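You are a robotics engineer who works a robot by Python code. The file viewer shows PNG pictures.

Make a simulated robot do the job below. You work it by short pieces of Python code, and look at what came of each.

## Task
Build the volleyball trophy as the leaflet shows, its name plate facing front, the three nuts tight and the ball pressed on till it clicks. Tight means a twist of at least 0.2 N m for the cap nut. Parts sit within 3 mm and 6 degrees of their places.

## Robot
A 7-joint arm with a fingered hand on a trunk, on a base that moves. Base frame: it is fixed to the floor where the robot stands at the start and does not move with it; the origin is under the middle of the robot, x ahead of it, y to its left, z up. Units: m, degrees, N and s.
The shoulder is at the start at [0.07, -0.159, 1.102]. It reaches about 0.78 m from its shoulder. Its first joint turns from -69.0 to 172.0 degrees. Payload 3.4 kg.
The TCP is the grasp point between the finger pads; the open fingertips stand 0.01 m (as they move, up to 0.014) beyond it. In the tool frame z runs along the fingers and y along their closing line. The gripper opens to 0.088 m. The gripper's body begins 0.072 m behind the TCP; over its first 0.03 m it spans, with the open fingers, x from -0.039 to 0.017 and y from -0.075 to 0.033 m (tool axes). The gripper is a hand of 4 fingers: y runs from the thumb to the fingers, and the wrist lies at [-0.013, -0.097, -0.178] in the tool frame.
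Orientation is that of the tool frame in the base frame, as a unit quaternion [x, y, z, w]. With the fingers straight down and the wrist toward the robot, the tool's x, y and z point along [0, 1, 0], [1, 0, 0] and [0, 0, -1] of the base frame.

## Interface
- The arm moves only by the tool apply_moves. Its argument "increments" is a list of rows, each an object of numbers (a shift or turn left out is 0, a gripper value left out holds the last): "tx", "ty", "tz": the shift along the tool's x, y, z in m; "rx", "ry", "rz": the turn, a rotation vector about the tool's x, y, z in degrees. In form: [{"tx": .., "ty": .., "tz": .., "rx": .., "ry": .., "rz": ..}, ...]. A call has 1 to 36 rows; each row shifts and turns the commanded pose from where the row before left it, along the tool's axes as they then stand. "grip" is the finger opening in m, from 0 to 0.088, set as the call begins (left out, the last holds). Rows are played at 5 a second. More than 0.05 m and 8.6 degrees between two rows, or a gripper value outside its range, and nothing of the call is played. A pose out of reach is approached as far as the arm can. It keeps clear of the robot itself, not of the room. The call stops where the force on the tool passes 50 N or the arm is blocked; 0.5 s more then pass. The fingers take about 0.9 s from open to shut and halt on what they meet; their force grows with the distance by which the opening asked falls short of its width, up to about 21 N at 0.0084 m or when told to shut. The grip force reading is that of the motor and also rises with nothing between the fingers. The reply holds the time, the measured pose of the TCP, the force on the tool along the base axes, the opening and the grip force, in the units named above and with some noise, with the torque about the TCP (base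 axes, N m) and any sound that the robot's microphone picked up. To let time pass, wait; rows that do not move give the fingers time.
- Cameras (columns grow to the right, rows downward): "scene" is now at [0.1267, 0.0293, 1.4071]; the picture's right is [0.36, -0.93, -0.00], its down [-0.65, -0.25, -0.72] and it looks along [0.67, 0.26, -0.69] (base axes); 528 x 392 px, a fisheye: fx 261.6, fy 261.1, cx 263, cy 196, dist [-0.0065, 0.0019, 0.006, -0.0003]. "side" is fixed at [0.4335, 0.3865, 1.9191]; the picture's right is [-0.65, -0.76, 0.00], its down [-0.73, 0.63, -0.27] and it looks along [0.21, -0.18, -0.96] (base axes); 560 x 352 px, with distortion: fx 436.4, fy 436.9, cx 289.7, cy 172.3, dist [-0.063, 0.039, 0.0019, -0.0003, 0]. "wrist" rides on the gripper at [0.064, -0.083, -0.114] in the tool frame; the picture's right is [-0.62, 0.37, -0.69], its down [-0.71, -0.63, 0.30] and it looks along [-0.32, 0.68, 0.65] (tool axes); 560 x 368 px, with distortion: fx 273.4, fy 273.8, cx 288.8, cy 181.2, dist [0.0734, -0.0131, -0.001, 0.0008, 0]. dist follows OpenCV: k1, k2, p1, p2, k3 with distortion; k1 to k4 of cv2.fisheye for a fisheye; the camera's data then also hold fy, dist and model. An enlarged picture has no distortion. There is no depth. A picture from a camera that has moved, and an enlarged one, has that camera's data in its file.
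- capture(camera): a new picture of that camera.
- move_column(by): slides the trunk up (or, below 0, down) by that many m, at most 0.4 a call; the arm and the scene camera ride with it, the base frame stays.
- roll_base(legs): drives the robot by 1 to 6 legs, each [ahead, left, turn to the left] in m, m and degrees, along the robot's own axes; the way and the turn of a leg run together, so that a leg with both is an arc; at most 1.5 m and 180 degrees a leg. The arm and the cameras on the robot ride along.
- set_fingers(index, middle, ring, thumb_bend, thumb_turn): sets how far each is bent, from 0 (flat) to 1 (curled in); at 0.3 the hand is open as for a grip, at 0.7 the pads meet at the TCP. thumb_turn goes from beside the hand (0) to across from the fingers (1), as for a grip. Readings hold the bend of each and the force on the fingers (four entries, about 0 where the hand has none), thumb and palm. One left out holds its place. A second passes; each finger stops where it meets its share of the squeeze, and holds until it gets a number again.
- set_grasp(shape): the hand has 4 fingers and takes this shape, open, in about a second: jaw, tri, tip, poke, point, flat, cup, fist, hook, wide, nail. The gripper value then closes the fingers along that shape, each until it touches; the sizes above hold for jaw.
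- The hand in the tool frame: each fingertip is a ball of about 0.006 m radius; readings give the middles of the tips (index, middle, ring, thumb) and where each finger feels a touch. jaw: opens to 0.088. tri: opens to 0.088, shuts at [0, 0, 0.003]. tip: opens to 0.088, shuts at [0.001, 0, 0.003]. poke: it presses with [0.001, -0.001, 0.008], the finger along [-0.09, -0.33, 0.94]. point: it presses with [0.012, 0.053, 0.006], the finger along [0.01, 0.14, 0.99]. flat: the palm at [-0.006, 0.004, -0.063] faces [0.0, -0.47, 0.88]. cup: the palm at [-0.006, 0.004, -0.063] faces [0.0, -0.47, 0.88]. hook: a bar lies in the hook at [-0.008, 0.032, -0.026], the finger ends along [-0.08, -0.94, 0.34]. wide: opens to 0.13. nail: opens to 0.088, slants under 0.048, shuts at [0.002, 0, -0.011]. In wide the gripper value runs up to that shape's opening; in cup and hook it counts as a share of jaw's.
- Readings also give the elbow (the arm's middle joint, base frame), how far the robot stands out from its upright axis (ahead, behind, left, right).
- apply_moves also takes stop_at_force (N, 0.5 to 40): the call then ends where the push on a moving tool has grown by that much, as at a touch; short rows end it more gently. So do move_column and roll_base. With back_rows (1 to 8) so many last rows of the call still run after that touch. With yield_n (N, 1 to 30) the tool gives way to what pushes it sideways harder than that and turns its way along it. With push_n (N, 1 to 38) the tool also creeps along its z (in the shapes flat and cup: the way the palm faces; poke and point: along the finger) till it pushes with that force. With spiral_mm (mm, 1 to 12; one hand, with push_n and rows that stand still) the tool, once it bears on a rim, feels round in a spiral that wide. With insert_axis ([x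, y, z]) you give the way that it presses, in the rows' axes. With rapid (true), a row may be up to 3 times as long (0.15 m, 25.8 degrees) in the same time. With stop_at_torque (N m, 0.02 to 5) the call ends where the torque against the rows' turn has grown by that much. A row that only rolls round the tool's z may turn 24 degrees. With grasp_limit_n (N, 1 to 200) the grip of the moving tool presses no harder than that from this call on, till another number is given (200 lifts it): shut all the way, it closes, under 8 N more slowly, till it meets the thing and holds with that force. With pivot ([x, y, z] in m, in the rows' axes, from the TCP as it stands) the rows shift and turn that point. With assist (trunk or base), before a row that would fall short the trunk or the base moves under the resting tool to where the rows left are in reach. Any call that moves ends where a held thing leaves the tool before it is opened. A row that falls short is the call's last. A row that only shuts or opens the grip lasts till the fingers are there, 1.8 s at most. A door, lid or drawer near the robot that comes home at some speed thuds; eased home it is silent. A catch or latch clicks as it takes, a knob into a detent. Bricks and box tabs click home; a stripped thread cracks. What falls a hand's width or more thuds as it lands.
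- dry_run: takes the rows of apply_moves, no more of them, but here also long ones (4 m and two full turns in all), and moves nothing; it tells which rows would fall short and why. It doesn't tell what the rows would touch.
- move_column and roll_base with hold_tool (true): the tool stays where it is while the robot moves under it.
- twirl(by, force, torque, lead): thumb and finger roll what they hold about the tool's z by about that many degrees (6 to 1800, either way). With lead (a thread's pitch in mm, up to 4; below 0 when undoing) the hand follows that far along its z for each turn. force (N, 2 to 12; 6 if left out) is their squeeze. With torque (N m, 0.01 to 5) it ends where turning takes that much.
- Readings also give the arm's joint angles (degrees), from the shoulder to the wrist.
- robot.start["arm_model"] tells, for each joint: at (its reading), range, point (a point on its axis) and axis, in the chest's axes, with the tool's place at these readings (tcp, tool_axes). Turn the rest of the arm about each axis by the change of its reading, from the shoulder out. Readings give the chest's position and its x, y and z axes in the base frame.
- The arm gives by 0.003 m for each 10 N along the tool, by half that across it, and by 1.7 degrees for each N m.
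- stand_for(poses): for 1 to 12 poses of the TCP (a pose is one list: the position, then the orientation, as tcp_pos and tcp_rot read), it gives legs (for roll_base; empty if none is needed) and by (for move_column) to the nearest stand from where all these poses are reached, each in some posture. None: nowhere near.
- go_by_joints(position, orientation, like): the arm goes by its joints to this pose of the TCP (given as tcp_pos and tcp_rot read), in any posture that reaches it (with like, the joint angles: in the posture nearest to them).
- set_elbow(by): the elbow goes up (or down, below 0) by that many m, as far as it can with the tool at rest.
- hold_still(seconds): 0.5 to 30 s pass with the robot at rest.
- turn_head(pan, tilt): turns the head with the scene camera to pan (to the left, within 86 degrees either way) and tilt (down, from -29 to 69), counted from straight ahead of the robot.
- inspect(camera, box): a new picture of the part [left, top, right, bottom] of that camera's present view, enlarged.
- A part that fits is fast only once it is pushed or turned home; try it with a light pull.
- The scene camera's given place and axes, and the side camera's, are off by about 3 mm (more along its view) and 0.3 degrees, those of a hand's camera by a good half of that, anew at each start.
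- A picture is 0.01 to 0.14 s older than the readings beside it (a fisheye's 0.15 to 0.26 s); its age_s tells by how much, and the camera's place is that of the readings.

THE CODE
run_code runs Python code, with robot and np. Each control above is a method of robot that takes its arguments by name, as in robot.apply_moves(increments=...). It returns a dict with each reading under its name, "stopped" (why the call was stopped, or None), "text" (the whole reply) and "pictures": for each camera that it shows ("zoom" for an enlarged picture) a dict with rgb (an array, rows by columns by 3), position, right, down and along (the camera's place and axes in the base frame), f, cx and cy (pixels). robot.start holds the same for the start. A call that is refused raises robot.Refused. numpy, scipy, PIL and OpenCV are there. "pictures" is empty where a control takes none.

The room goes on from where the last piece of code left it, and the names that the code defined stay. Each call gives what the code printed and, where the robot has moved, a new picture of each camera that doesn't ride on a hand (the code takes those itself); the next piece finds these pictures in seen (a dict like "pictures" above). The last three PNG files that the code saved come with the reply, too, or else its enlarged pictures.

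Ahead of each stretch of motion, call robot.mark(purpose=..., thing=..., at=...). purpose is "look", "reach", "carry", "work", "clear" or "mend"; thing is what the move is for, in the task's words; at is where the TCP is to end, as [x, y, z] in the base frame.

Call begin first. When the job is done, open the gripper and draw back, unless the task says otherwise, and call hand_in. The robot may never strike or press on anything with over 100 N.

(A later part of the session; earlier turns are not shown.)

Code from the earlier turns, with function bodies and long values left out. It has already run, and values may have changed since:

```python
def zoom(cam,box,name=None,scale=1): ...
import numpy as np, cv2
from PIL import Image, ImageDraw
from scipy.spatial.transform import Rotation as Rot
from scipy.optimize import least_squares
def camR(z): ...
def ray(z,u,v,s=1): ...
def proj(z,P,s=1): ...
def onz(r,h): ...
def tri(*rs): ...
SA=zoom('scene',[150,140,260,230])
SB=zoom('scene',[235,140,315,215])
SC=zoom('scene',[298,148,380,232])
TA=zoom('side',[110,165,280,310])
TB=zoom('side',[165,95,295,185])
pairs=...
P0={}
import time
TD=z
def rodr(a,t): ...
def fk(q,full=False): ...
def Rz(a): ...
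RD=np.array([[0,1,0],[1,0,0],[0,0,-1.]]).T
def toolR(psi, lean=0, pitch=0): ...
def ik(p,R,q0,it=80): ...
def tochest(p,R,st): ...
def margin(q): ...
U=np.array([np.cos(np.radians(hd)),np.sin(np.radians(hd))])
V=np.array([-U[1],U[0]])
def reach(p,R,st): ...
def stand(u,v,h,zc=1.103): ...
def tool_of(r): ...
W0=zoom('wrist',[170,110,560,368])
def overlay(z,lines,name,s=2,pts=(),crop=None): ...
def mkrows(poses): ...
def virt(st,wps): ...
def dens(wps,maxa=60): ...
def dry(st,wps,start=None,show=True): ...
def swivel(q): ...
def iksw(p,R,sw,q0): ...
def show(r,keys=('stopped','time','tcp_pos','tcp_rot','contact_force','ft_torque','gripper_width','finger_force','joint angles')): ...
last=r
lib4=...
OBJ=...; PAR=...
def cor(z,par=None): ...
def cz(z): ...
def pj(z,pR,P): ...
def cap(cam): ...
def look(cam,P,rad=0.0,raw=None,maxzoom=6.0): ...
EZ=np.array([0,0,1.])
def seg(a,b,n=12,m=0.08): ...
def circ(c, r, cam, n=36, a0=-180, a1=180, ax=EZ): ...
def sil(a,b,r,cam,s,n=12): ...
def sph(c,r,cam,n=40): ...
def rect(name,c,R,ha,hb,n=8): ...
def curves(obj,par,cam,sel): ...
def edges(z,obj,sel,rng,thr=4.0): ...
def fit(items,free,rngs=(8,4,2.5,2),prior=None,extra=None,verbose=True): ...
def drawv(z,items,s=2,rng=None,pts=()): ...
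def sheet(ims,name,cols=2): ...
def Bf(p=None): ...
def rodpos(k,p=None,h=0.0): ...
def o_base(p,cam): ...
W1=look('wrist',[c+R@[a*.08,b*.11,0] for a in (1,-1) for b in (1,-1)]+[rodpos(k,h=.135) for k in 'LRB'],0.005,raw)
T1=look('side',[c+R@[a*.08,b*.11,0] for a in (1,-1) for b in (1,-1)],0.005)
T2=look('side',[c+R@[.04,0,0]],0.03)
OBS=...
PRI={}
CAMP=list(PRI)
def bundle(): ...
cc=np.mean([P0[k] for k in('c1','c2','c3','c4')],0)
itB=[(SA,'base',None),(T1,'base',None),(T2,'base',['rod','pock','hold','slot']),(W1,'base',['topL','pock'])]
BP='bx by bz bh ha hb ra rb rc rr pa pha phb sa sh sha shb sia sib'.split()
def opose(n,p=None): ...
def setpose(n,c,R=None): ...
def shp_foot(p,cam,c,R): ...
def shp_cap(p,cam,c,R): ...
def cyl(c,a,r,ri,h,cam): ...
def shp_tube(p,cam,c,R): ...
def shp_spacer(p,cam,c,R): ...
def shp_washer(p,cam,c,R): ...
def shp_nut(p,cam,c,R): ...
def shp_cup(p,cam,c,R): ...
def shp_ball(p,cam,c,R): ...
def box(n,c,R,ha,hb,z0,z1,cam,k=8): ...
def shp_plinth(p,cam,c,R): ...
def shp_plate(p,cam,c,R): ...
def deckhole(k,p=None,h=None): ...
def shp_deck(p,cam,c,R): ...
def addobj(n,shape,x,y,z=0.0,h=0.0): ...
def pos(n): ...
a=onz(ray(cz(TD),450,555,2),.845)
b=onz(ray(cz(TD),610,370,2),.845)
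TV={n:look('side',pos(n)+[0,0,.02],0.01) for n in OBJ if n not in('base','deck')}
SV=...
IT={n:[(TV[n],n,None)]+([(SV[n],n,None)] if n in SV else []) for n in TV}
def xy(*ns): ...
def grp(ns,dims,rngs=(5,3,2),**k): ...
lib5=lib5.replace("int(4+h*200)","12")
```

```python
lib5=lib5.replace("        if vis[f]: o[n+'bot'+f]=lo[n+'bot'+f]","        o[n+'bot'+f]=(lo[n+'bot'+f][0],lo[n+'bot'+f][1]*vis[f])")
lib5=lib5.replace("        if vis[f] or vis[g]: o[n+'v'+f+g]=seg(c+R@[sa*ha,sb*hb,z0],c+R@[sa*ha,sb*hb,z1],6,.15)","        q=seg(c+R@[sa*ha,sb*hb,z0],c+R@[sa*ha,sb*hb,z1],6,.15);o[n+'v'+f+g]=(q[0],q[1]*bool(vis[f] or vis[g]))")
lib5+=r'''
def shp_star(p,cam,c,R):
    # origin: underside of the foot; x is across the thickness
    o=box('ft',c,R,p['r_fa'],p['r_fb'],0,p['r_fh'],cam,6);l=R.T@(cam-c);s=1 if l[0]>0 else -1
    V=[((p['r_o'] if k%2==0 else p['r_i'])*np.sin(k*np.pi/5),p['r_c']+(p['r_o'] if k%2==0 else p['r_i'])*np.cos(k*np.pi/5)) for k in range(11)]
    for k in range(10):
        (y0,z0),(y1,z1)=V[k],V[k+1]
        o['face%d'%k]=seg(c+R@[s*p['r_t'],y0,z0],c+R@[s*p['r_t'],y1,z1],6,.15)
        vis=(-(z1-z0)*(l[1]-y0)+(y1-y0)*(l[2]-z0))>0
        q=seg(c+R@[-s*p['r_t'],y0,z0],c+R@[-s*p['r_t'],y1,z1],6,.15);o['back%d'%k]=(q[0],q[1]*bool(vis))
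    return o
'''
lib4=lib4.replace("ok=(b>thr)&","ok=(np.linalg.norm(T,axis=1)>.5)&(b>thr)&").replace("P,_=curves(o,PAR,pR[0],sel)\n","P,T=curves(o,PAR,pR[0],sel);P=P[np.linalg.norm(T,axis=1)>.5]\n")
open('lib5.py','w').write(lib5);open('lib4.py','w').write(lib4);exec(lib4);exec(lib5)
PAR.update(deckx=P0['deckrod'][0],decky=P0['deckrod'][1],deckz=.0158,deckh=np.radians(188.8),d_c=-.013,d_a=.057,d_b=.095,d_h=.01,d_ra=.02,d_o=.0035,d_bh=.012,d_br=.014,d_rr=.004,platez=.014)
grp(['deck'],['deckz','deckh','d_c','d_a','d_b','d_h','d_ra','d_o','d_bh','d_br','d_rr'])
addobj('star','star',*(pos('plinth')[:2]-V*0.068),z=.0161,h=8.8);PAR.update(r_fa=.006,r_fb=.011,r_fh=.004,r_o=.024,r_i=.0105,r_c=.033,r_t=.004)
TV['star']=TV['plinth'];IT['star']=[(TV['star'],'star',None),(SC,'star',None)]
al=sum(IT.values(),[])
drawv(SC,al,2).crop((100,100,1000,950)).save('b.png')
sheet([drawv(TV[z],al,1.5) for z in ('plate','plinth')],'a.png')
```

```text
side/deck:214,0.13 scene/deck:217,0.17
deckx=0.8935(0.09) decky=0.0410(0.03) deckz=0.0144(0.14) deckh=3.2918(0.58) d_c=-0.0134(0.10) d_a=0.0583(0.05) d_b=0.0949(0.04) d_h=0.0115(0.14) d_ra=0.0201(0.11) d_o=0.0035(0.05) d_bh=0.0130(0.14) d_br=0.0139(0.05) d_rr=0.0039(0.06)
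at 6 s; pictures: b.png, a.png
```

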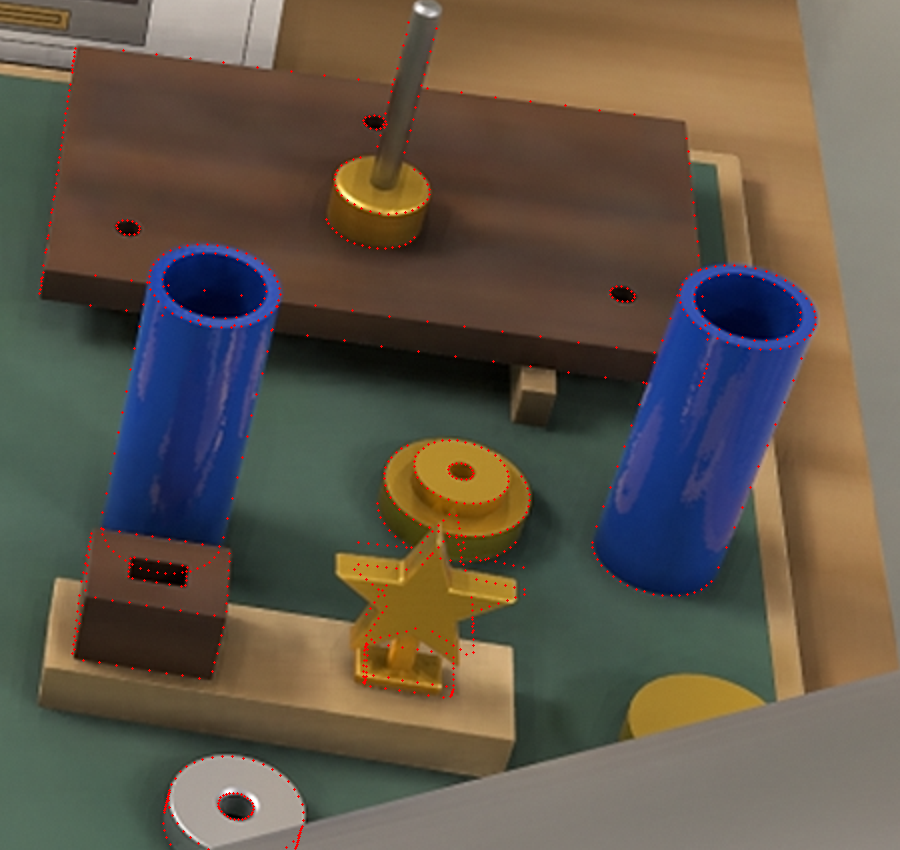

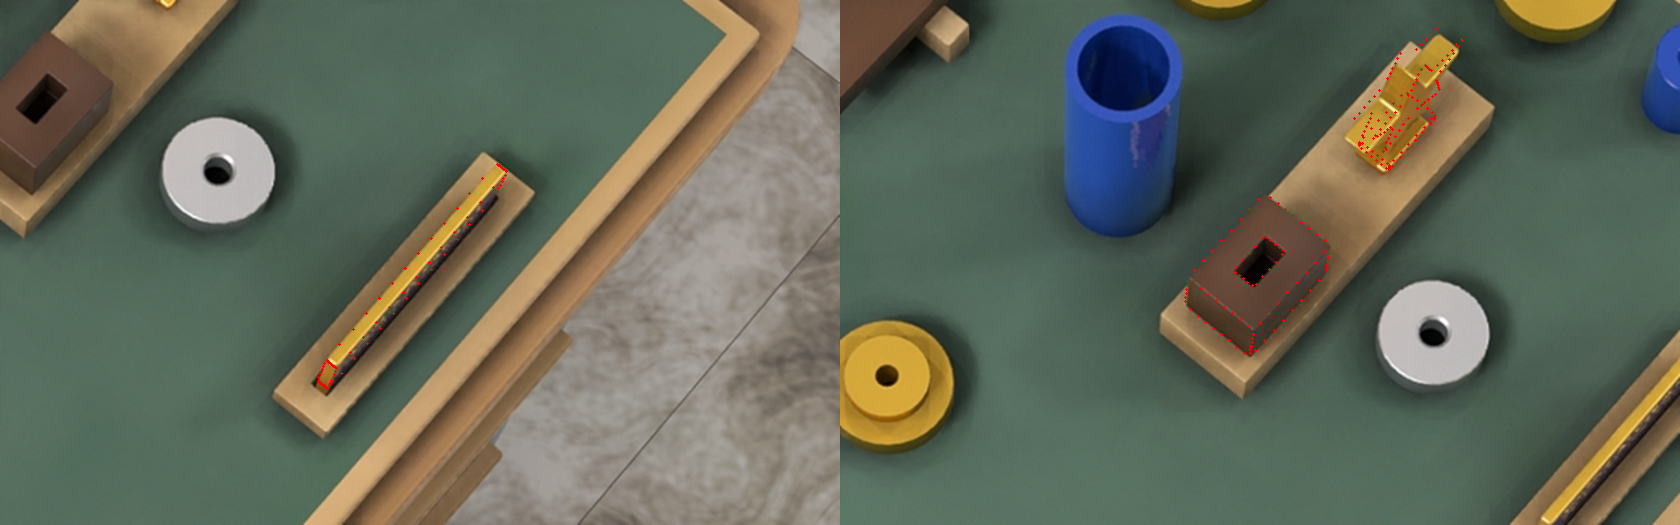

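```python
lib6=r'''
if 'MNT' not in globals(): MNT=[];LOG=[];CMD=None
MP=np.array([0.0643,-0.0828,-0.1139]);MR=Rot.from_matrix(np.array([[-0.6197,0.3678,-0.6933],[-0.714,-0.6311,0.3034],[-0.3259,0.683,0.6537]]).T).as_matrix()
def toolfrom(z):
    R=camR(z)@MR.T;return np.array(z['position'])-R@MP,R
def cur(): return toolfrom(cap('wrist'))
def tovec(p,R,near=None):
    y=R[:,1];psi=np.degrees(np.arctan2(y[1],y[0]))
    if near is None: near=CMD[3] if CMD is not None else -80
    psi+=360*np.round((near-psi)/360)
    M=(Rz(psi)@RD).T@R;e=Rot.from_matrix(M).as_euler('XYZ',degrees=True)
    return np.r_[p,psi,e[1],e[0]]
def topose(w): return np.array(w[:3],float),toolR(*w[3:6])
def six(w): w=list(w);return np.array(w+[0.]*(6-len(w)),float)
def plan(start,wps,vmax=0.046,wmax=8.2,blend=0.06,ease=3.0,endslow=None):
    W=[six(start)]+[six(w) for w in wps];bl=list(blend) if np.ndim(blend) else [blend]*len(W)
    pts=[W[0]]
    def L(a,b): return max(np.linalg.norm((b-a)[:3]),np.linalg.norm((b-a)[3:])*0.002,1e-9)
    def line(a,b): pts.extend(a+(b-a)*t for t in np.linspace(0,1,60)[1:])
    for i in range(1,len(W)-1):
        a=W[i]+(W[i-1]-W[i])*min(.5 if i>1 else .9,bl[i-1]/L(W[i-1],W[i]));b=W[i]+(W[i+1]-W[i])*min(.5 if i<len(W)-2 else .9,bl[i-1]/L(W[i],W[i+1]))
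        line(pts[-1],a);pts.extend((1-t)**2*a+2*t*(1-t)*W[i]+t*t*b for t in np.linspace(0,1,40)[1:])
    line(pts[-1],W[-1]);pts=np.array(pts);d=np.diff(pts,axis=0)
    ds=np.maximum(np.linalg.norm(d[:,:3],axis=1)/vmax,np.linalg.norm(d[:,3:],axis=1)/wmax)+1e-9;s=np.r_[0,np.cumsum(ds)];S=s[-1]
    e=min(ease,np.sqrt(S*ease)) if ease else 0;T=S+(e if S>=ease else 0) if (S>=ease or not ease) else 2*e
    n=max(1,int(np.ceil(T-1e-6)));t=np.arange(n+1)*T/n
    if ease:
        a=1/ease;v=a*e;u=np.where(t<e,.5*a*t*t,np.where(t>T-e,S-.5*a*(T-t)**2,.5*a*e*e+v*(t-e)))
    else: u=t
    return np.array([np.interp(u,s,pts[:,k]) for k in range(6)]).T
def state(r=None):
    p,R=cur();w=tovec(p,R)
    if r is not None:
        pt,Rt=tool_of(r);MNT.append(np.r_[R.T@(pt-p),Rot.from_matrix(R.T@Rt).as_rotvec()])
    return w
def rep(r,w,tag=''):
    known=('time','tcp_','contact_force','ft_torque','gripper_width','finger_force','shape','bend','finger forces','fingertips','joint angles','elbow','trunk travel','robot x','stands out','chest','head pan')
    ex=[l for l in r['text'].split('\n') if not l.startswith(known)]
    print(tag,'t=%.1f'%r['time'],'at',np.round(w[:3],4),np.round(w[3:],2),'F',r['contact_force'],'T',r['ft_torque'],'w',r['gripper_width'],'gf',r['finger_force'],'q',np.round(r['joint angles']).astype(int).tolist(),ex)
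def go(wps,grip=None,vmax=0.046,wmax=8.2,blend=0.06,ease=3.0,hold=0,check=True,only=False,**kw):
    global CMD,last
    w0=state();path=plan(w0,wps,vmax,wmax,blend,ease);rows=mkrows([topose(w) for w in path])
    if len(rows)+hold>36: raise Exception('too many rows %d'%len(rows))
    if check or only:
        d=robot.dry_run(increments=rows)
        if only or 'every row' not in d['text']:
            print(len(rows),d['text'].split('\nfingertips')[0])
            if only: return path
            raise Exception('dry run')
    rows+=[dict(tx=0.)]*hold
    if grip is not None: kw['grip']=float(grip)
    r=robot.apply_moves(increments=rows,**kw);last=r;CMD=path[-1];w=state(r);LOG.append((path,r['text'],w))
    rep(r,w,'%d rows'%len(rows));print('   err mm',np.round((w-path[-1])[:3]*1e3,1),'deg',np.round((w-path[-1])[3:],2))
    return r
def still(grip=None,n=1,**kw):
    global last
    if grip is not None: kw['grip']=float(grip)
    r=robot.apply_moves(increments=[dict(tx=0.)]*n,**kw);last=r;w=state(r);rep(r,w,'still');return r
def mark(pu,th,at): robot.mark(purpose=pu,thing=th,at=[round(float(a),4) for a in at[:3]])
'''
open('lib6.py','w').write(lib6);exec(lib6)
print(state(last))
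c=pos('plinth');print(c)
CMD=state()
wp=[[0.64,0.36,1.07,-75],[c[0],c[1],0.99,-165],[c[0],c[1],0.915,-171.3]]
path=go(wp,blend=[0.15,0.06],only=True);print(np.round(path[::3],3))
```

```text
[ 0.4385  0.601   1.0829  9.0833 -0.0006  0.0017]
[0.7072 0.0685 0.827 ]
26 every row is in reach
[[   0.439    0.601    1.083    9.083   -0.001    0.002]
 [   0.467    0.567    1.081   -2.632   -0.       0.001]
 [   0.524    0.499    1.077  -26.632   -0.       0.001]
 [   0.579    0.429    1.073  -50.64    -0.       0.001]
 [   0.622    0.357    1.062  -74.648   -0.       0.   ]
 [   0.654    0.283    1.047  -98.656   -0.       0.   ]
 [   0.676    0.206    1.028 -122.663    0.       0.   ]
 [   0.694    0.128    1.006 -146.671    0.       0.   ]
 [   0.707    0.069    0.944 -168.601    0.       0.   ]]
at 6 s; pictures: scene, side
```

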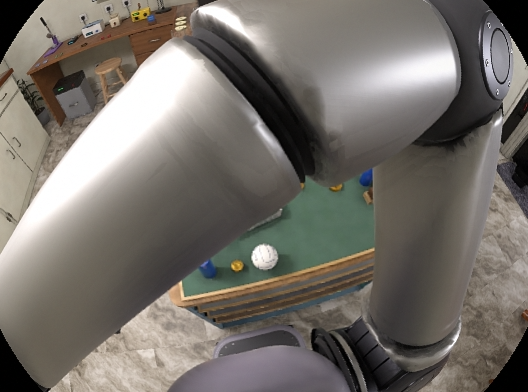

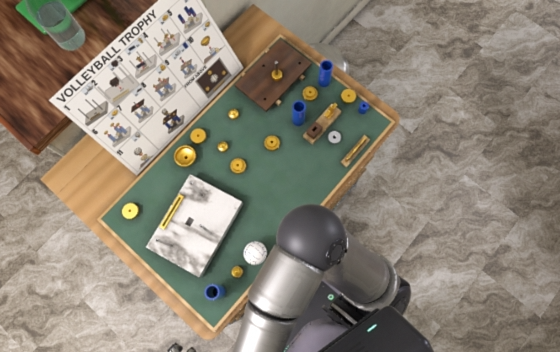

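```python
mark('reach','plinth',[c[0],c[1],0.843])
r=go(wp,grip=0.036,blend=[0.15,0.06]);print(r['fingertips'])
raw=cap('wrist');Wp=look('wrist',[pos('plinth')+[0,0,.015]],0.03,raw)
Image.fromarray(raw['rgb']).resize((1120,736)).save('a.png')
p,R=cur()
Sh=look('scene',[p,p+[0,0,.12],pos('plinth')],0.06)
sheet([drawv(Wp,[(Wp,'plinth',None)],1.5),drawv(Sh,[(Sh,'plinth',None),(Sh,'tube2',None)],1.5)],'b.png')
```

```text
26 rows t=12.0 at [0.7058 0.0675 0.9149] [-171.38   -0.06    0.17] F [0.5, -0.5, 0.1] T [0.0, -0.01, -0.01] w 0.0362 gf 0.0 q [130, 46, 12, 71, 132, 99, -5] ["joints allow a turn about the tool's z of: [120.0, -350.0]"]
   err mm [-1.4 -1.  -0.1] deg [-0.08 -0.06  0.17]
[[0.007, 0.0234, 0.0029], [-0.0066, 0.0237, 0.0027], [-0.0216, -0.0061, -0.0451], [-0.0006, -0.0248, 0.0019]]
at 12 s; pictures: scene, side, a.png, b.png
```

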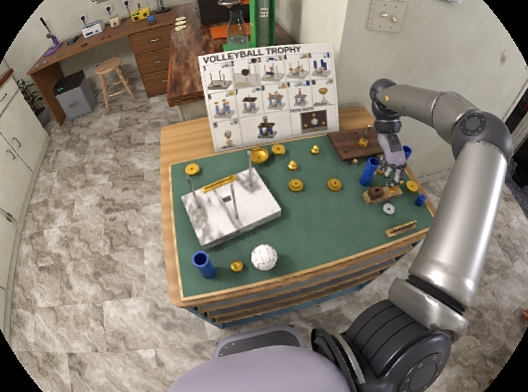

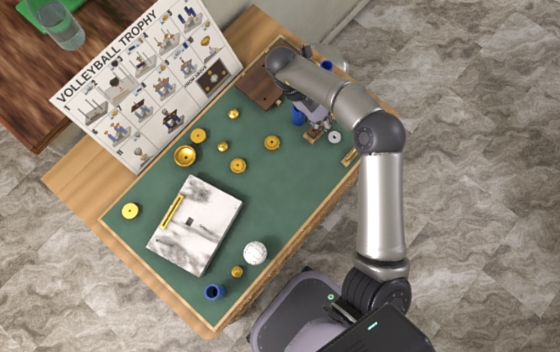

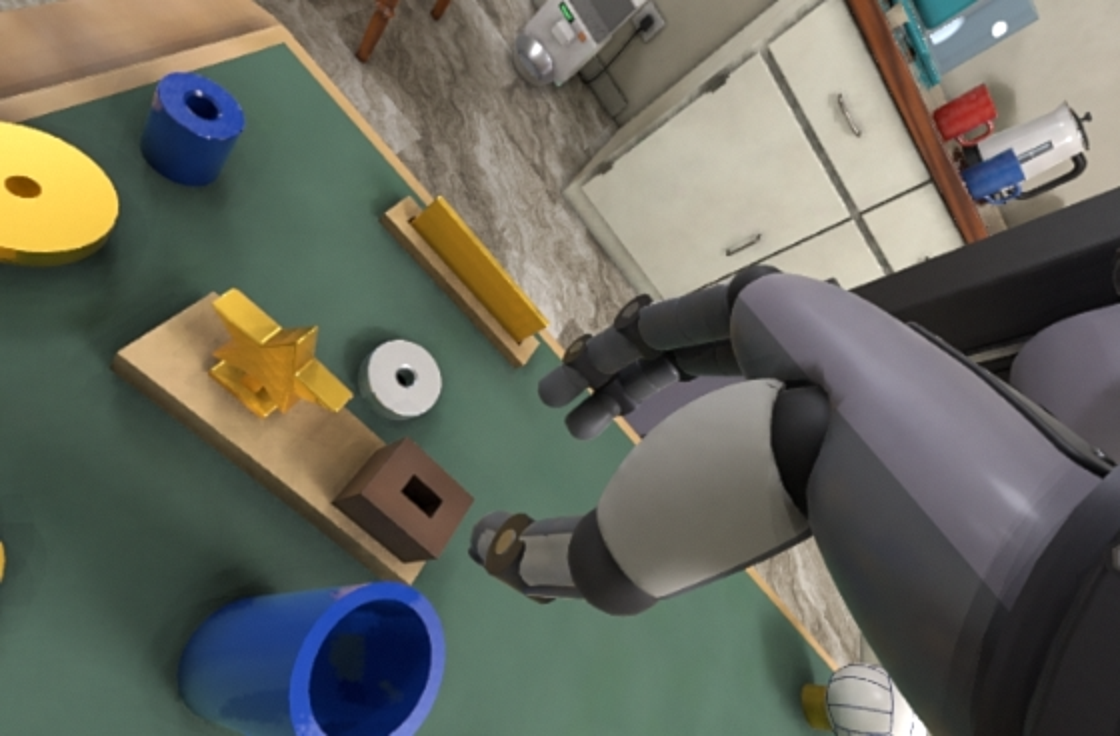

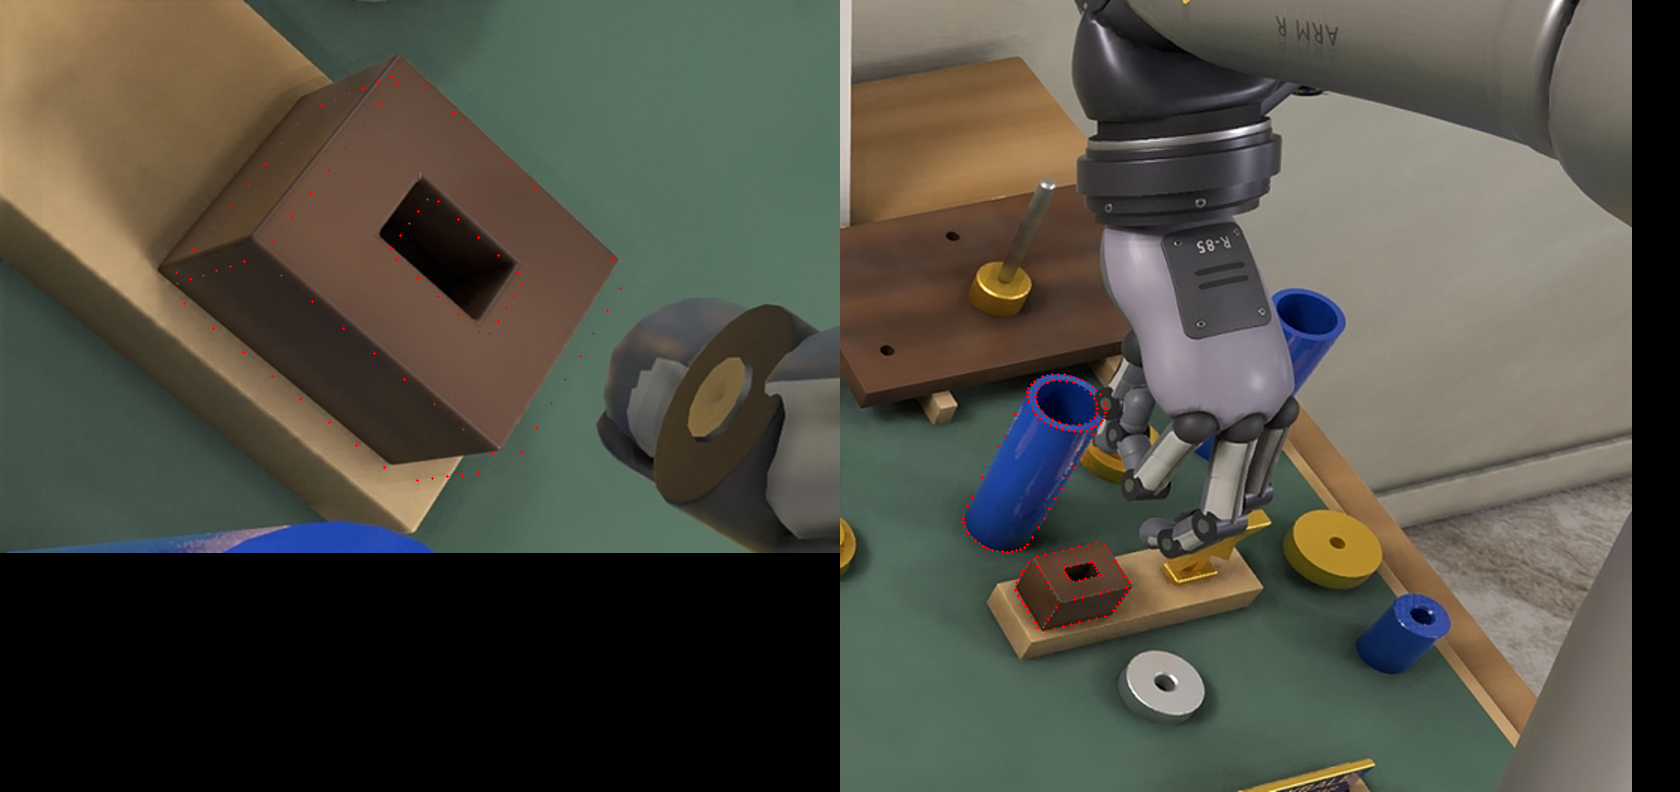

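```python
rawS=cap('scene');rawW=cap('wrist')
S2={n:look('scene',pos(n)+[0,0,.045 if 'tube' in n else .012],0.01,rawS) for n in ('foot1','foot2','capL','capM','capR','tubeL','tube2','nut1','nut2','nut3','cup','ball','washer','spacer','plinth','plate','star')}
cB,RB=Bf()
S2['base']=look('scene',[cB+RB@[a*.08,b*.11,0] for a in (1,-1) for b in (1,-1)]+[rodpos(k,h=.135) for k in 'LRB'],0.005,rawS)
S2['base2']=look('scene',[cB+RB@[.04,0,0]],0.03,rawS)
S2['deck']=look('scene',pos('deck')+[0,0.03,.02],0.01,rawS)
Wc=look('wrist',[pos(n) for n in ('plinth','washer','spacer','tube2')],0.025,rawW)
cp=[k for k in CAMP if k.startswith('wrist')]
fit([(Wc,n,None) for n in ('plinth','washer','spacer','tube2')],cp,rngs=(9,5,3),prior={k:PRI[k] for k in cp})
W2={n:look('wrist',pos(n)+[0,0,h],rad,rawW) for n,h,rad in (('plinth',.012,.03),('washer',.005,.02),('spacer',.015,.025),('tube2',.07,.035),('capR',.01,.02),('ball',.03,.03),('star',.025,.03),('plate',.01,.045))}
for n in S2:
    if n in IT and n not in('deck','star','plate'): IT[n].append((S2[n],n,None))
IT['deck'].append((S2['deck'],'deck',['hole','boss','rod']))
for n in W2:
    if n not in('star','plate'): IT[n].append((W2[n],n,None))
IT['base']=itB+[(S2['base'],'base',None),(S2['base2'],'base',['pock','hold','slot'])]
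NS=['foot1','foot2','foot3','capL','capM','capR','tubeL','tube2','tube3','washer','spacer','plinth','deck','cup']
DIM='mz f_t f_s f_h f_r t_r t_i t_h w_r w_h s_r s_h plinthz plinthh p_a p_b p_h deckz deckh u_h'.split()
t0=time.time()
fit(sum([IT[n] for n in NS+['base']],[]),CAMP+xy(*NS)+DIM+'bx by bz bh ha hb ra rb rc pa sa'.split(),rngs=(5,2.5),prior=PRI)
print(time.time()-t0)
```

```text
wrist/plinth:86,0.17 wrist/washer:111,0.29 wrist/spacer:102,0.43 wrist/tube2:90,0.09
wrist0=0.0019(0.11) wrist1=0.0028(0.17) wrist2=-0.0012(0.12) wrist3=0.0032(0.68) wrist4=-0.0018(0.59) wrist5=-0.0012(0.59)
side/foot1:104,0.12 scene/foot1:107,0.11 scene/foot1:108,0.10 side/foot2:104,0.10 scene/foot2:106,0.20 scene/foot2:108,0.12 side/foot3:105,0.08 scene/foot3:105,0.09 side/capL:82,0.06 scene/capL:82,0.20 scene/capL:83,0.09 side/capM:83,0.07 scene/capM:84,0.10 scene/capM:84,0.09 side/capR:83,0.09 scene/capR:84,0.10 wrist/capR:52,0.38 side/tubeL:110,0.15 scene/tubeL:112,0.20 scene/tubeL:112,0.14 side/tube2:112,0.11 scene/tube2:97,0.08 scene/tube2:107,0.10 wrist/tube2:92,0.14 side/tube3:112,0.13 scene/tube3:112,0.08 side/washer:105,0.25 scene/washer:76,0.31 scene/washer:109,0.33 wrist/washer:112,0.31 side/spacer:112,0.23 scene/spacer:112,0.33 wrist/spacer:106,0.32 side/plinth:85,0.23 scene/plinth:86,0.21 scene/plinth:86,0.19 wrist/plinth:86,0.35 side/deck:216,0.12 scene/deck:218,0.15 scene/deck:90,0.16 side/cup:119,0.09 scene/cup:123,0.13 scene/cup:122,0.15 scene/base:230,0.11 side/base:228,0.14 side/base:152,0.17 wrist/base:36,0.18 scene/base:230,0.20 scene/base:84,0.13
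wrist0=0.0028(0.26) wrist1=0.0022(0.32) wrist2=-0.0018(0.42) wrist3=0.0039(0.43) wrist4=-0.0024(0.45) wrist5=-0.0004(0.35) scene0=0.0021(0.17) scene1=-0.0031(0.38) scene2=0.0062(0.46) scene3=-0.0020(0.21) scene4=-0.0015(0.26) scene5=0.0008(0.32) side0=-0.0002(0.39) side1=-0.0002(0.43) side2=0.0023(0.64) side3=-0.0042(0.33) side4=-0.0005(0.32) side5=-0.0008(0.38) foot1x=0.7677(0.11) foot1y=0.2801(0.12) foot2x=0.7588(0.09) foot2y=0.1719(0.14) foot3x=0.8014(0.10) foot3y=-0.0005(0.17) capLx=0.8519(0.21) capLy=0.5656(0.13) capMx=0.9002(0.13) capMy=0.3097(0.16) capRx=0.7254(0.12) capRy=-0.0738(0.17) tubeLx=0.5501(0.19) tubeLy=0.5183(0.11) tube2x=0.7645(0.09) tube2y=0.0738(0.15) tube3x=0.8056(0.11) tube3y=-0.0567(0.18) washerx=0.6627(0.10) washery=0.0343(0.12) spacerx=0.6725(0.13) spacery=-0.0794(0.15) plinthx=0.7068(0.09) plinthy=0.0685(0.13) deckx=0.8931(0.09) decky=0.0410(0.19) cupx=0.8750(0.15) cupy=0.3705(0.15) mz=0.8120(0.50) f_t=0.0157(0.04) f_s=0.0130(0.02) f_h=0.0097(0.04) f_r=0.0200(0.01) t_r=0.0169(0.01) t_i=0.0134(0.02) t_h=0.0897(0.05) w_r=0.0169(0.01) w_h=0.0090(0.05) s_r=0.0120(0.01) s_h=0.0311(0.04) plinthz=0.0157(0.09) plinthh=0.1482(1.60) p_a=0.0128(0.02) p_b=0.0178(0.02) p_h=0.0238(0.09) deckz=0.0138(0.08) deckh=3.2913(0.67) u_h=0.0235(0.07) bx=0.7139(0.18) by=0.4593(0.10) bz=0.8437(0.50) bh=0.3770(0.49) ha=0.0764(0.06) hb=0.1048(0.05) ra=0.0214(0.14) rb=0.0719(0.04) rc=-0.0485(0.14) pa=0.0133(0.08) sa=0.0641(0.06)
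66.07519149780273
at 12 s; pictures: 146_zoom.png, 147_zoom.png, 148_zoom.png
```

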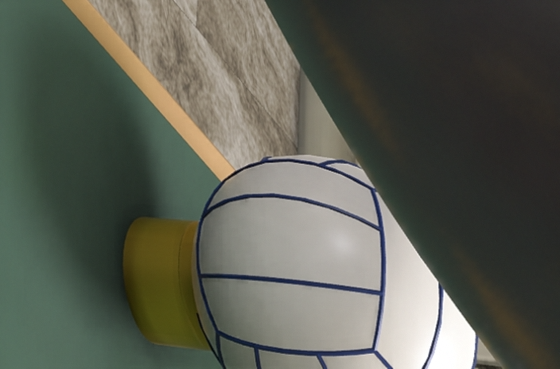

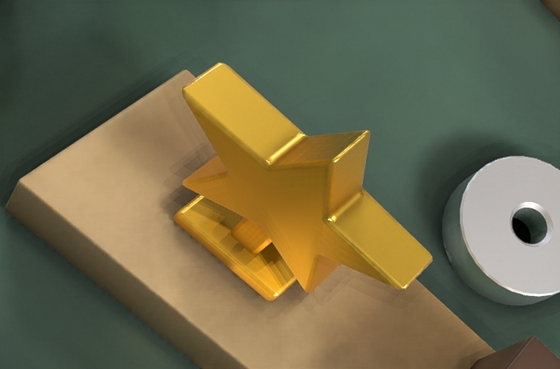

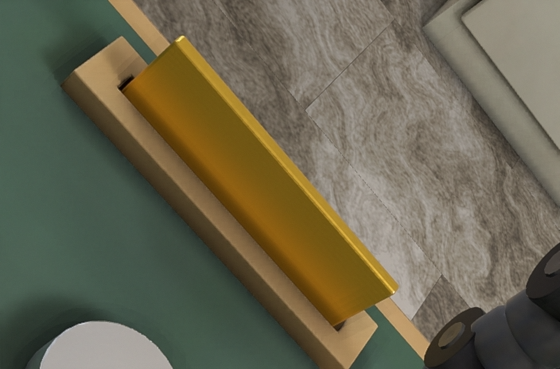

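```python
p,R=cur()
def tipobj(p_,cam):
    o={}
    for k,t in enumerate(TIPS): o['t%d'%k]=sph(TP+TR@t,0.006,cam)
    return o
OBJ['tips']=tipobj;TIPS=np.array(last['fingertips']);TP,TR=p,R
Wt=look('wrist',[p+R@t for t in TIPS[[0,1,3]]],0.012)
Wh=look('wrist',[p+R@t for t in ([0,.02,0],[0,-.05,-.08],[0,-.03,0])],0.012)
L=[];Pn=[]
for y in np.arange(-0.06,0.011,0.01):
    L.append([p+R@[0.003,y,zz] for zz in (-0.1,0.01)]);Pn.append((p+R@[0.003,y,0.01],'y%d'%round(y*1000)))
for zz in np.arange(-0.1,0.011,0.02):
    L.append([p+R@[0.003,y,zz] for y in (-0.06,0.01)]);Pn.append((p+R@[0.003,0.01,zz],'z%d'%round(zz*1000)))
overlay(cz(Wh),L,'b.png',1.5,Pn)
sheet([drawv(Wt,[(Wt,'tips',['t0','t1','t3'])],1.5),Image.open('b.png')],'b.png')
print(np.mean(MNT,0),R.T@(pos('tube2')-pos('plinth')))
```

```text
[-0.0004  0.0001 -0.0002 -0.     -0.0007  0.0002] [ 0.0034 -0.0578  0.0158]
at 12 s; pictures: b.png
```

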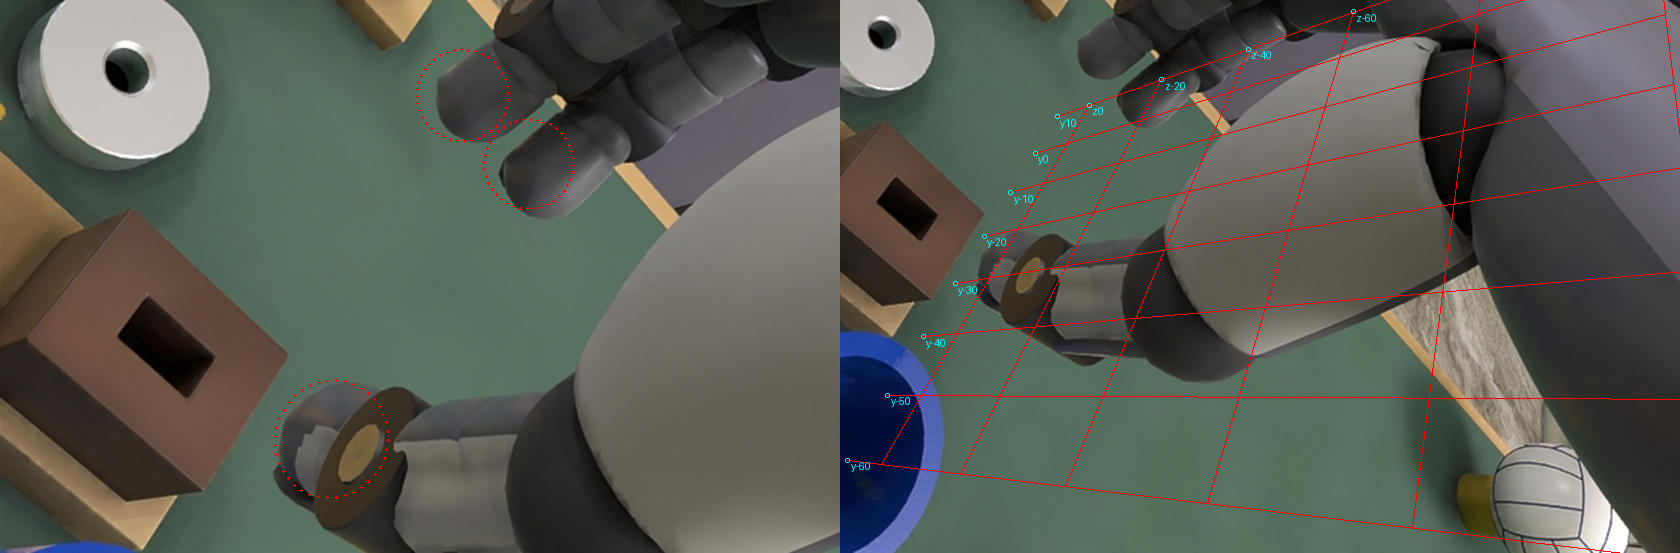

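```python
def intool(rr,x):
    o,d=rr;o=R.T@(o-p);d=R.T@d;return o+d*(x-o[0])/d[0]
Sh2=look('scene',[p+R@[0,-.03,-.03]],0.02)
for x in (0.006,0.008,0.01,0.012): print('IP cap',intool(ray(cz(Wt),358,452,1.5),x))
for x in (0.0,0.004,0.008): print('MCP',intool(ray(cz(Wh),355,308,1.5),x))
L=[];Pn=[]
for y in np.arange(-0.06,0.061,0.01):
    L.append([p+R@[-0.005,y,zz] for zz in (-0.08,0.01)]);Pn.append((p+R@[-0.005,y,0.01],'y%d'%round(y*1000)))
for zz in np.arange(-0.08,0.011,0.02):
    L.append([p+R@[-0.005,y,zz] for y in (-0.06,0.06)]);Pn.append((p+R@[-0.005,-0.06,zz],'z%d'%round(zz*1000)))
def thumbobj(p_,cam): return {'a':sph(p+R@[0.001,-0.034,-0.014],0.008,cam),'b':sph(p+R@[0.003,-0.0365,-0.042],0.0095,cam)}
OBJ['thumb']=thumbobj
sheet([drawv(Sh2,[(Sh2,'thumb',None),(Sh2,'tips',['t0','t1','t3'])],1.6),drawv(Wh,[(Wh,'thumb',None)],1.6)],'b.png')
```

```text
IP cap [ 0.006  -0.0333 -0.0164]
IP cap [ 0.008  -0.0351 -0.02  ]
IP cap [ 0.01   -0.037  -0.0236]
IP cap [ 0.012  -0.0388 -0.0272]
MCP [-0.     -0.037  -0.0461]
MCP [ 0.004  -0.0401 -0.0507]
MCP [ 0.008  -0.0431 -0.0552]
at 12 s; pictures: b.png
```

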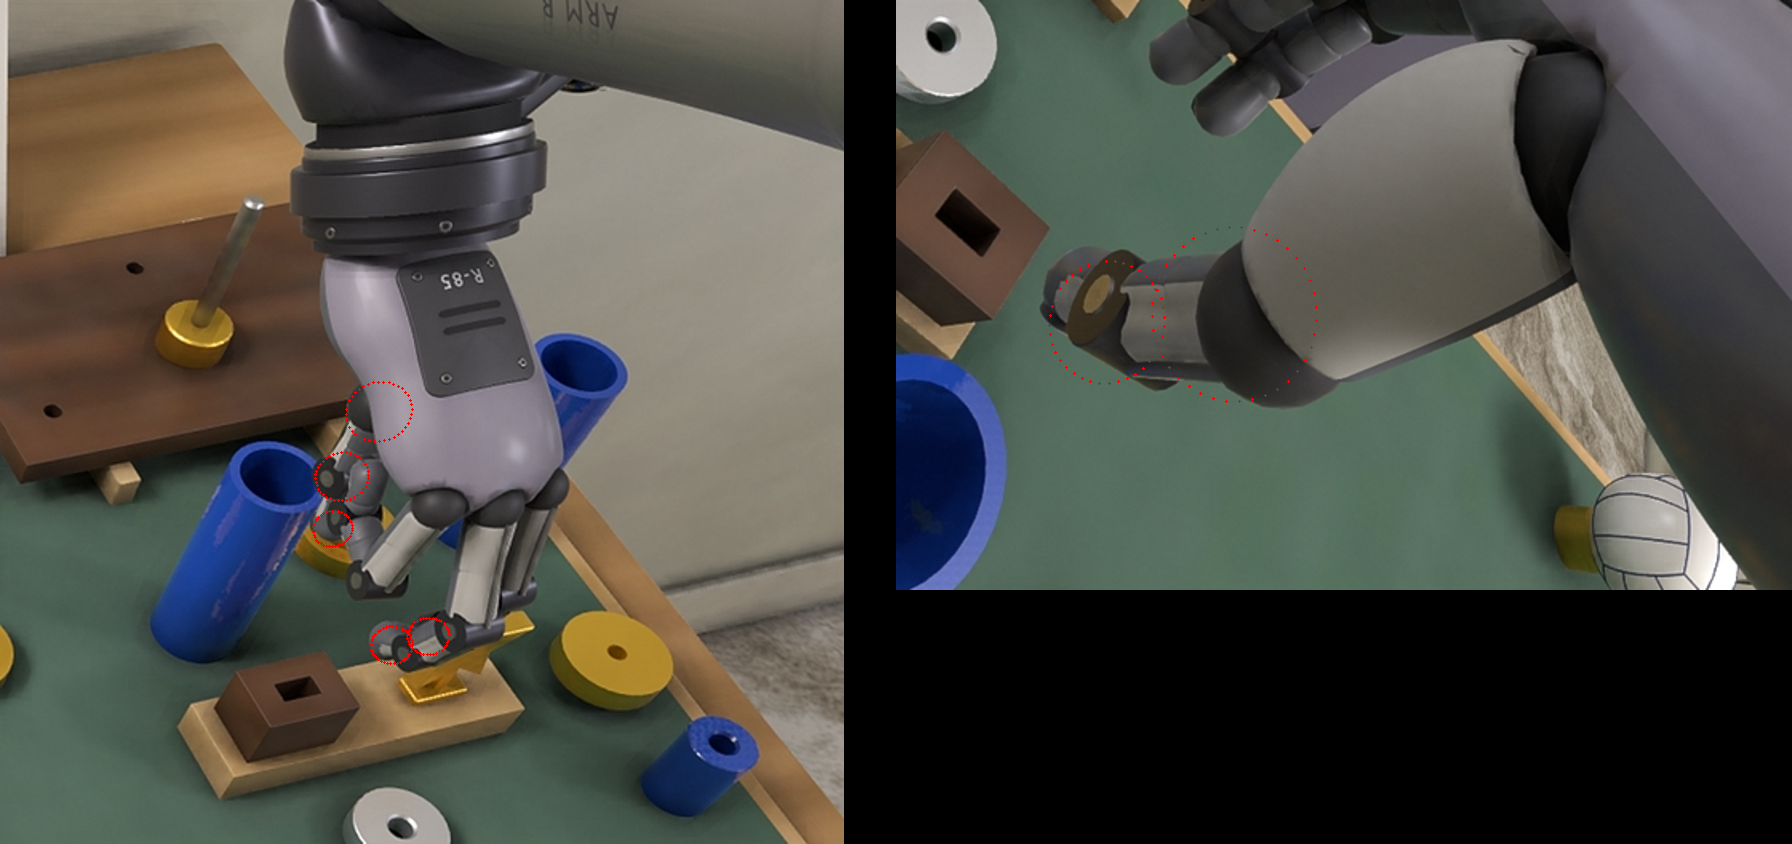

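```python
c=pos('plinth');hp=np.degrees(PAR['plinthh']);print(c,hp)
U3=np.r_[U,0];V3=np.r_[V,0]
def W_(p,z,psi,lean=0,pitch=0): return [p[0],p[1],z,psi,lean,pitch]
psi=-171.3
r=go([W_(c-0.005*U3,0.893,psi,0,9),W_(c-0.002*U3,0.866,psi,0,11),W_(c-0.0007*U3,0.845,psi,0,11)],grip=0.034,vmax=0.02,wmax=5,blend=0.015,ease=2)
print(r['fingertips'])
def snap(n,name='b.png',rad=0.035,h=0.012,others=('scene',),sel=None,s=1.3):
    c=opose(n)[0]+opose(n)[1][:,2]*h;zs=[look('wrist',c,rad)]+[look(k,c,0.02) for k in others]
    sheet([drawv(z,[(z,n,sel)],s if z['kind']!='scene' else s*368/528) for z in zs],name,3);return zs
zs=snap('plinth')
```

```text
[0.7068 0.0685 0.8277] 8.494068903616789
6 rows t=13.6 at [0.7078 0.0666 0.8453] [-171.28    0.03   10.65] F [-0.3, 0.1, 0.5] T [0.02, 0.01, -0.01] w 0.0345 gf 0.2 q [130, 52, 12, 80, 127, 81, 0] ["joints allow a turn about the tool's z of: [110.0, -160.0]"]
   err mm [ 1.7 -1.7  0.3] deg [ 0.02  0.03 -0.35]
[[0.0067, 0.0218, 0.0027], [-0.0076, 0.0233, 0.0027], [-0.0216, -0.0061, -0.0451], [-0.0002, -0.0239, 0.0021]]
at 14 s; pictures: scene, side, b.png
```

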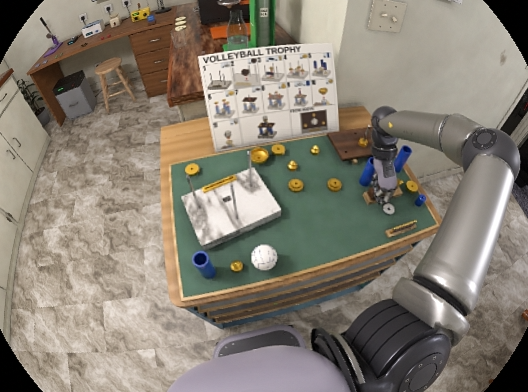

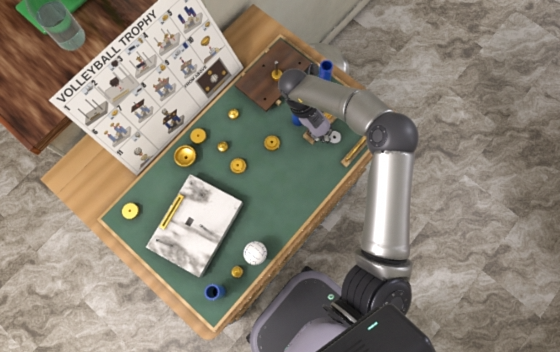

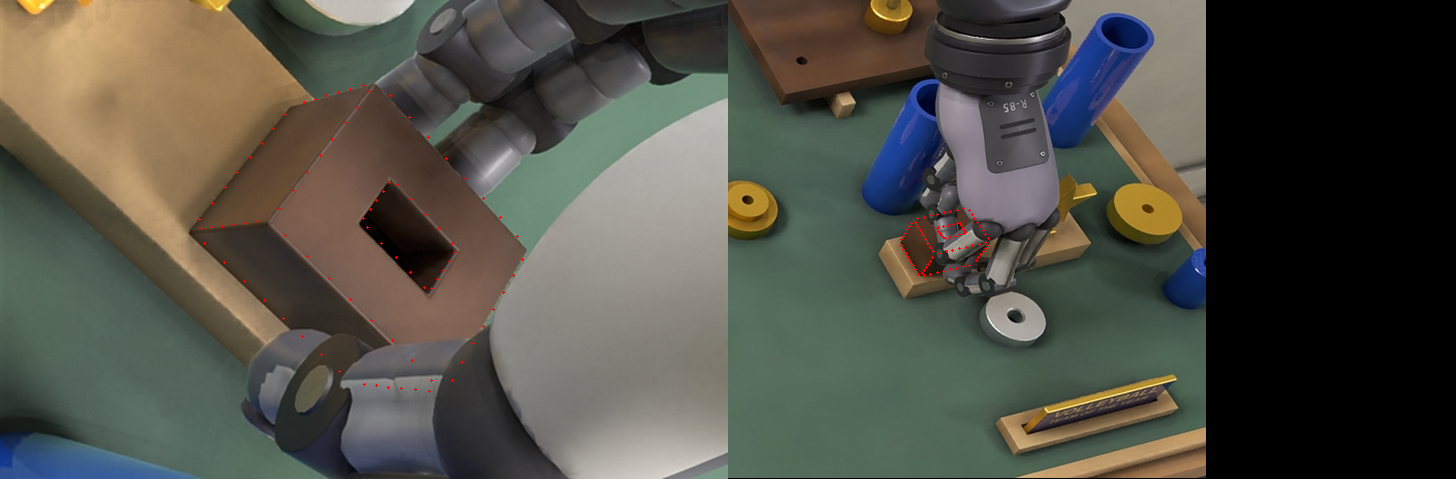

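```python
print(state(),CMD,last['tcp_pos'])
d=robot.dry_run(increments=[dict(tx=0.)]);print(d['text'])
p,R=cur();print(p+np.array(last['fingertips'])@R.T)
pc,Rc=topose(CMD);print(pc+np.array(last['fingertips'])@Rc.T)
print(last['text'])
```

```text
[   0.7078    0.0666    0.8453 -171.2767    0.0336   10.6536] [   0.7061    0.0684    0.845  -171.3       0.       11.    ] [0.7064, 0.068, 0.8449]
every row is in reach
fingertips at the last pose, as now bent (base frame): [[0.687, 0.058, 0.838], [0.684, 0.072, 0.838], [0.701, 0.089, 0.891], [0.73, 0.072, 0.848]]
[[0.6882 0.0568 0.8386]
 [0.6846 0.0708 0.8384]
 [0.7023 0.0877 0.8908]
 [0.7314 0.0705 0.8477]]
[[0.6865 0.0586 0.8382]
 [0.6829 0.0725 0.8379]
 [0.7003 0.0893 0.8904]
 [0.7297 0.0722 0.8475]]
time: 13.6
tcp_pos: [0.7064, 0.068, 0.8449]
tcp_rot: [0.755, -0.649, 0.06, -0.072]
contact_force: [-0.3, 0.1, 0.5]
ft_torque: [0.02, 0.01, -0.01]
gripper_width: 0.0345
finger_force: 0.2
shape: tri
bend: [0.55, 0.54, 0.95, 0.54, 1.0]
finger forces: [0.0, 0.0, 0.0, 0.1, 0.0, 0.0]
fingertips: [[0.0067, 0.0218, 0.0027], [-0.0076, 0.0233, 0.0027], [-0.0216, -0.0061, -0.0451], [-0.0002, -0.0239, 0.0021]]
joint angles: [129.5, 52.2, 11.8, 80.0, 127.1, 81.1, -0.5]
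elbow: [0.5197, 0.0778, 1.1937]
joints allow a turn about the tool's z of: [110.0, -160.0]
trunk travel left (down, up): [-0.725, 0.115]
robot x, y, heading: [0.2333, 0.4154, 9.0]
stands out: [0.521, 0.258, 0.258, 0.502]
chest position: [0.2366, 0.4133, 1.1025]
chest axes: [[0.9878, 0.156, -0.0006], [-0.156, 0.9878, 0.0017], [0.0008, -0.0016, 1.0]]
head pan, tilt: [-15.0, 56.0]
at 14 s; pictures: scene, side
```

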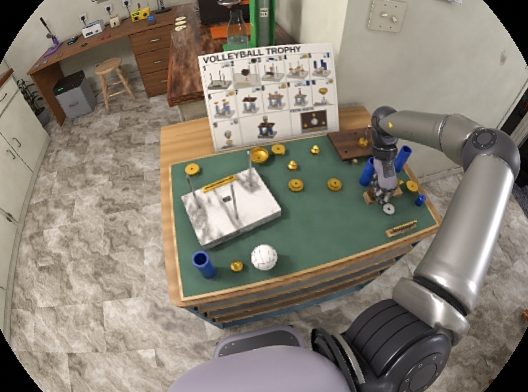

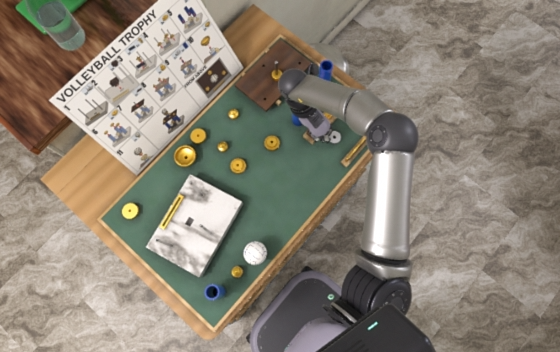

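```python
print(np.round(np.array(MNT)*1e3,1))
r=still(grip=0,grasp_limit_n=15);print(r['fingertips'],r['finger forces'],r['tcp_pos'],r['chest position'],r['chest axes'][2])
zs=snap('plinth',others=())
```

```text
[[-0.8 -0.2  0.4 -0.   0.   0. ]
 [ 0.1  0.4 -0.8  0.  -1.5  0.4]
 [-1.6  1.3  0.2  1.8 -3.2  1.8]]
still t=15.0 at [0.7072 0.0667 0.8454] [-171.27    0.05   10.57] F [-1.1, -0.3, 0.0] T [-0.02, 0.02, 0.01] w 0.0212 gf 15.0 q [130, 52, 12, 80, 127, 81, 0] ['mean force: [-0.88, 0.02, -0.25]', 'touch: [[0.007, 0.0129, 0.0042], [-0.0079, 0.0123, 0.0031], -, [-0.0006, -0.0138, 0.002]]', "joints allow a turn about the tool's z of: [110.0, -160.0]"]
[[0.0071, 0.0166, 0.0029], [-0.0075, 0.0172, 0.003], [-0.0213, -0.0065, -0.0505], [0.0002, -0.017, 0.0018]] [7.3, 6.6, 0.0, 0.1, 12.7, 0.0] [0.7063, 0.067, 0.8456] [0.2363, 0.4131, 1.1025] [0.0006, -0.0017, 1.0]
at 15 s; pictures: scene, side, b.png
```

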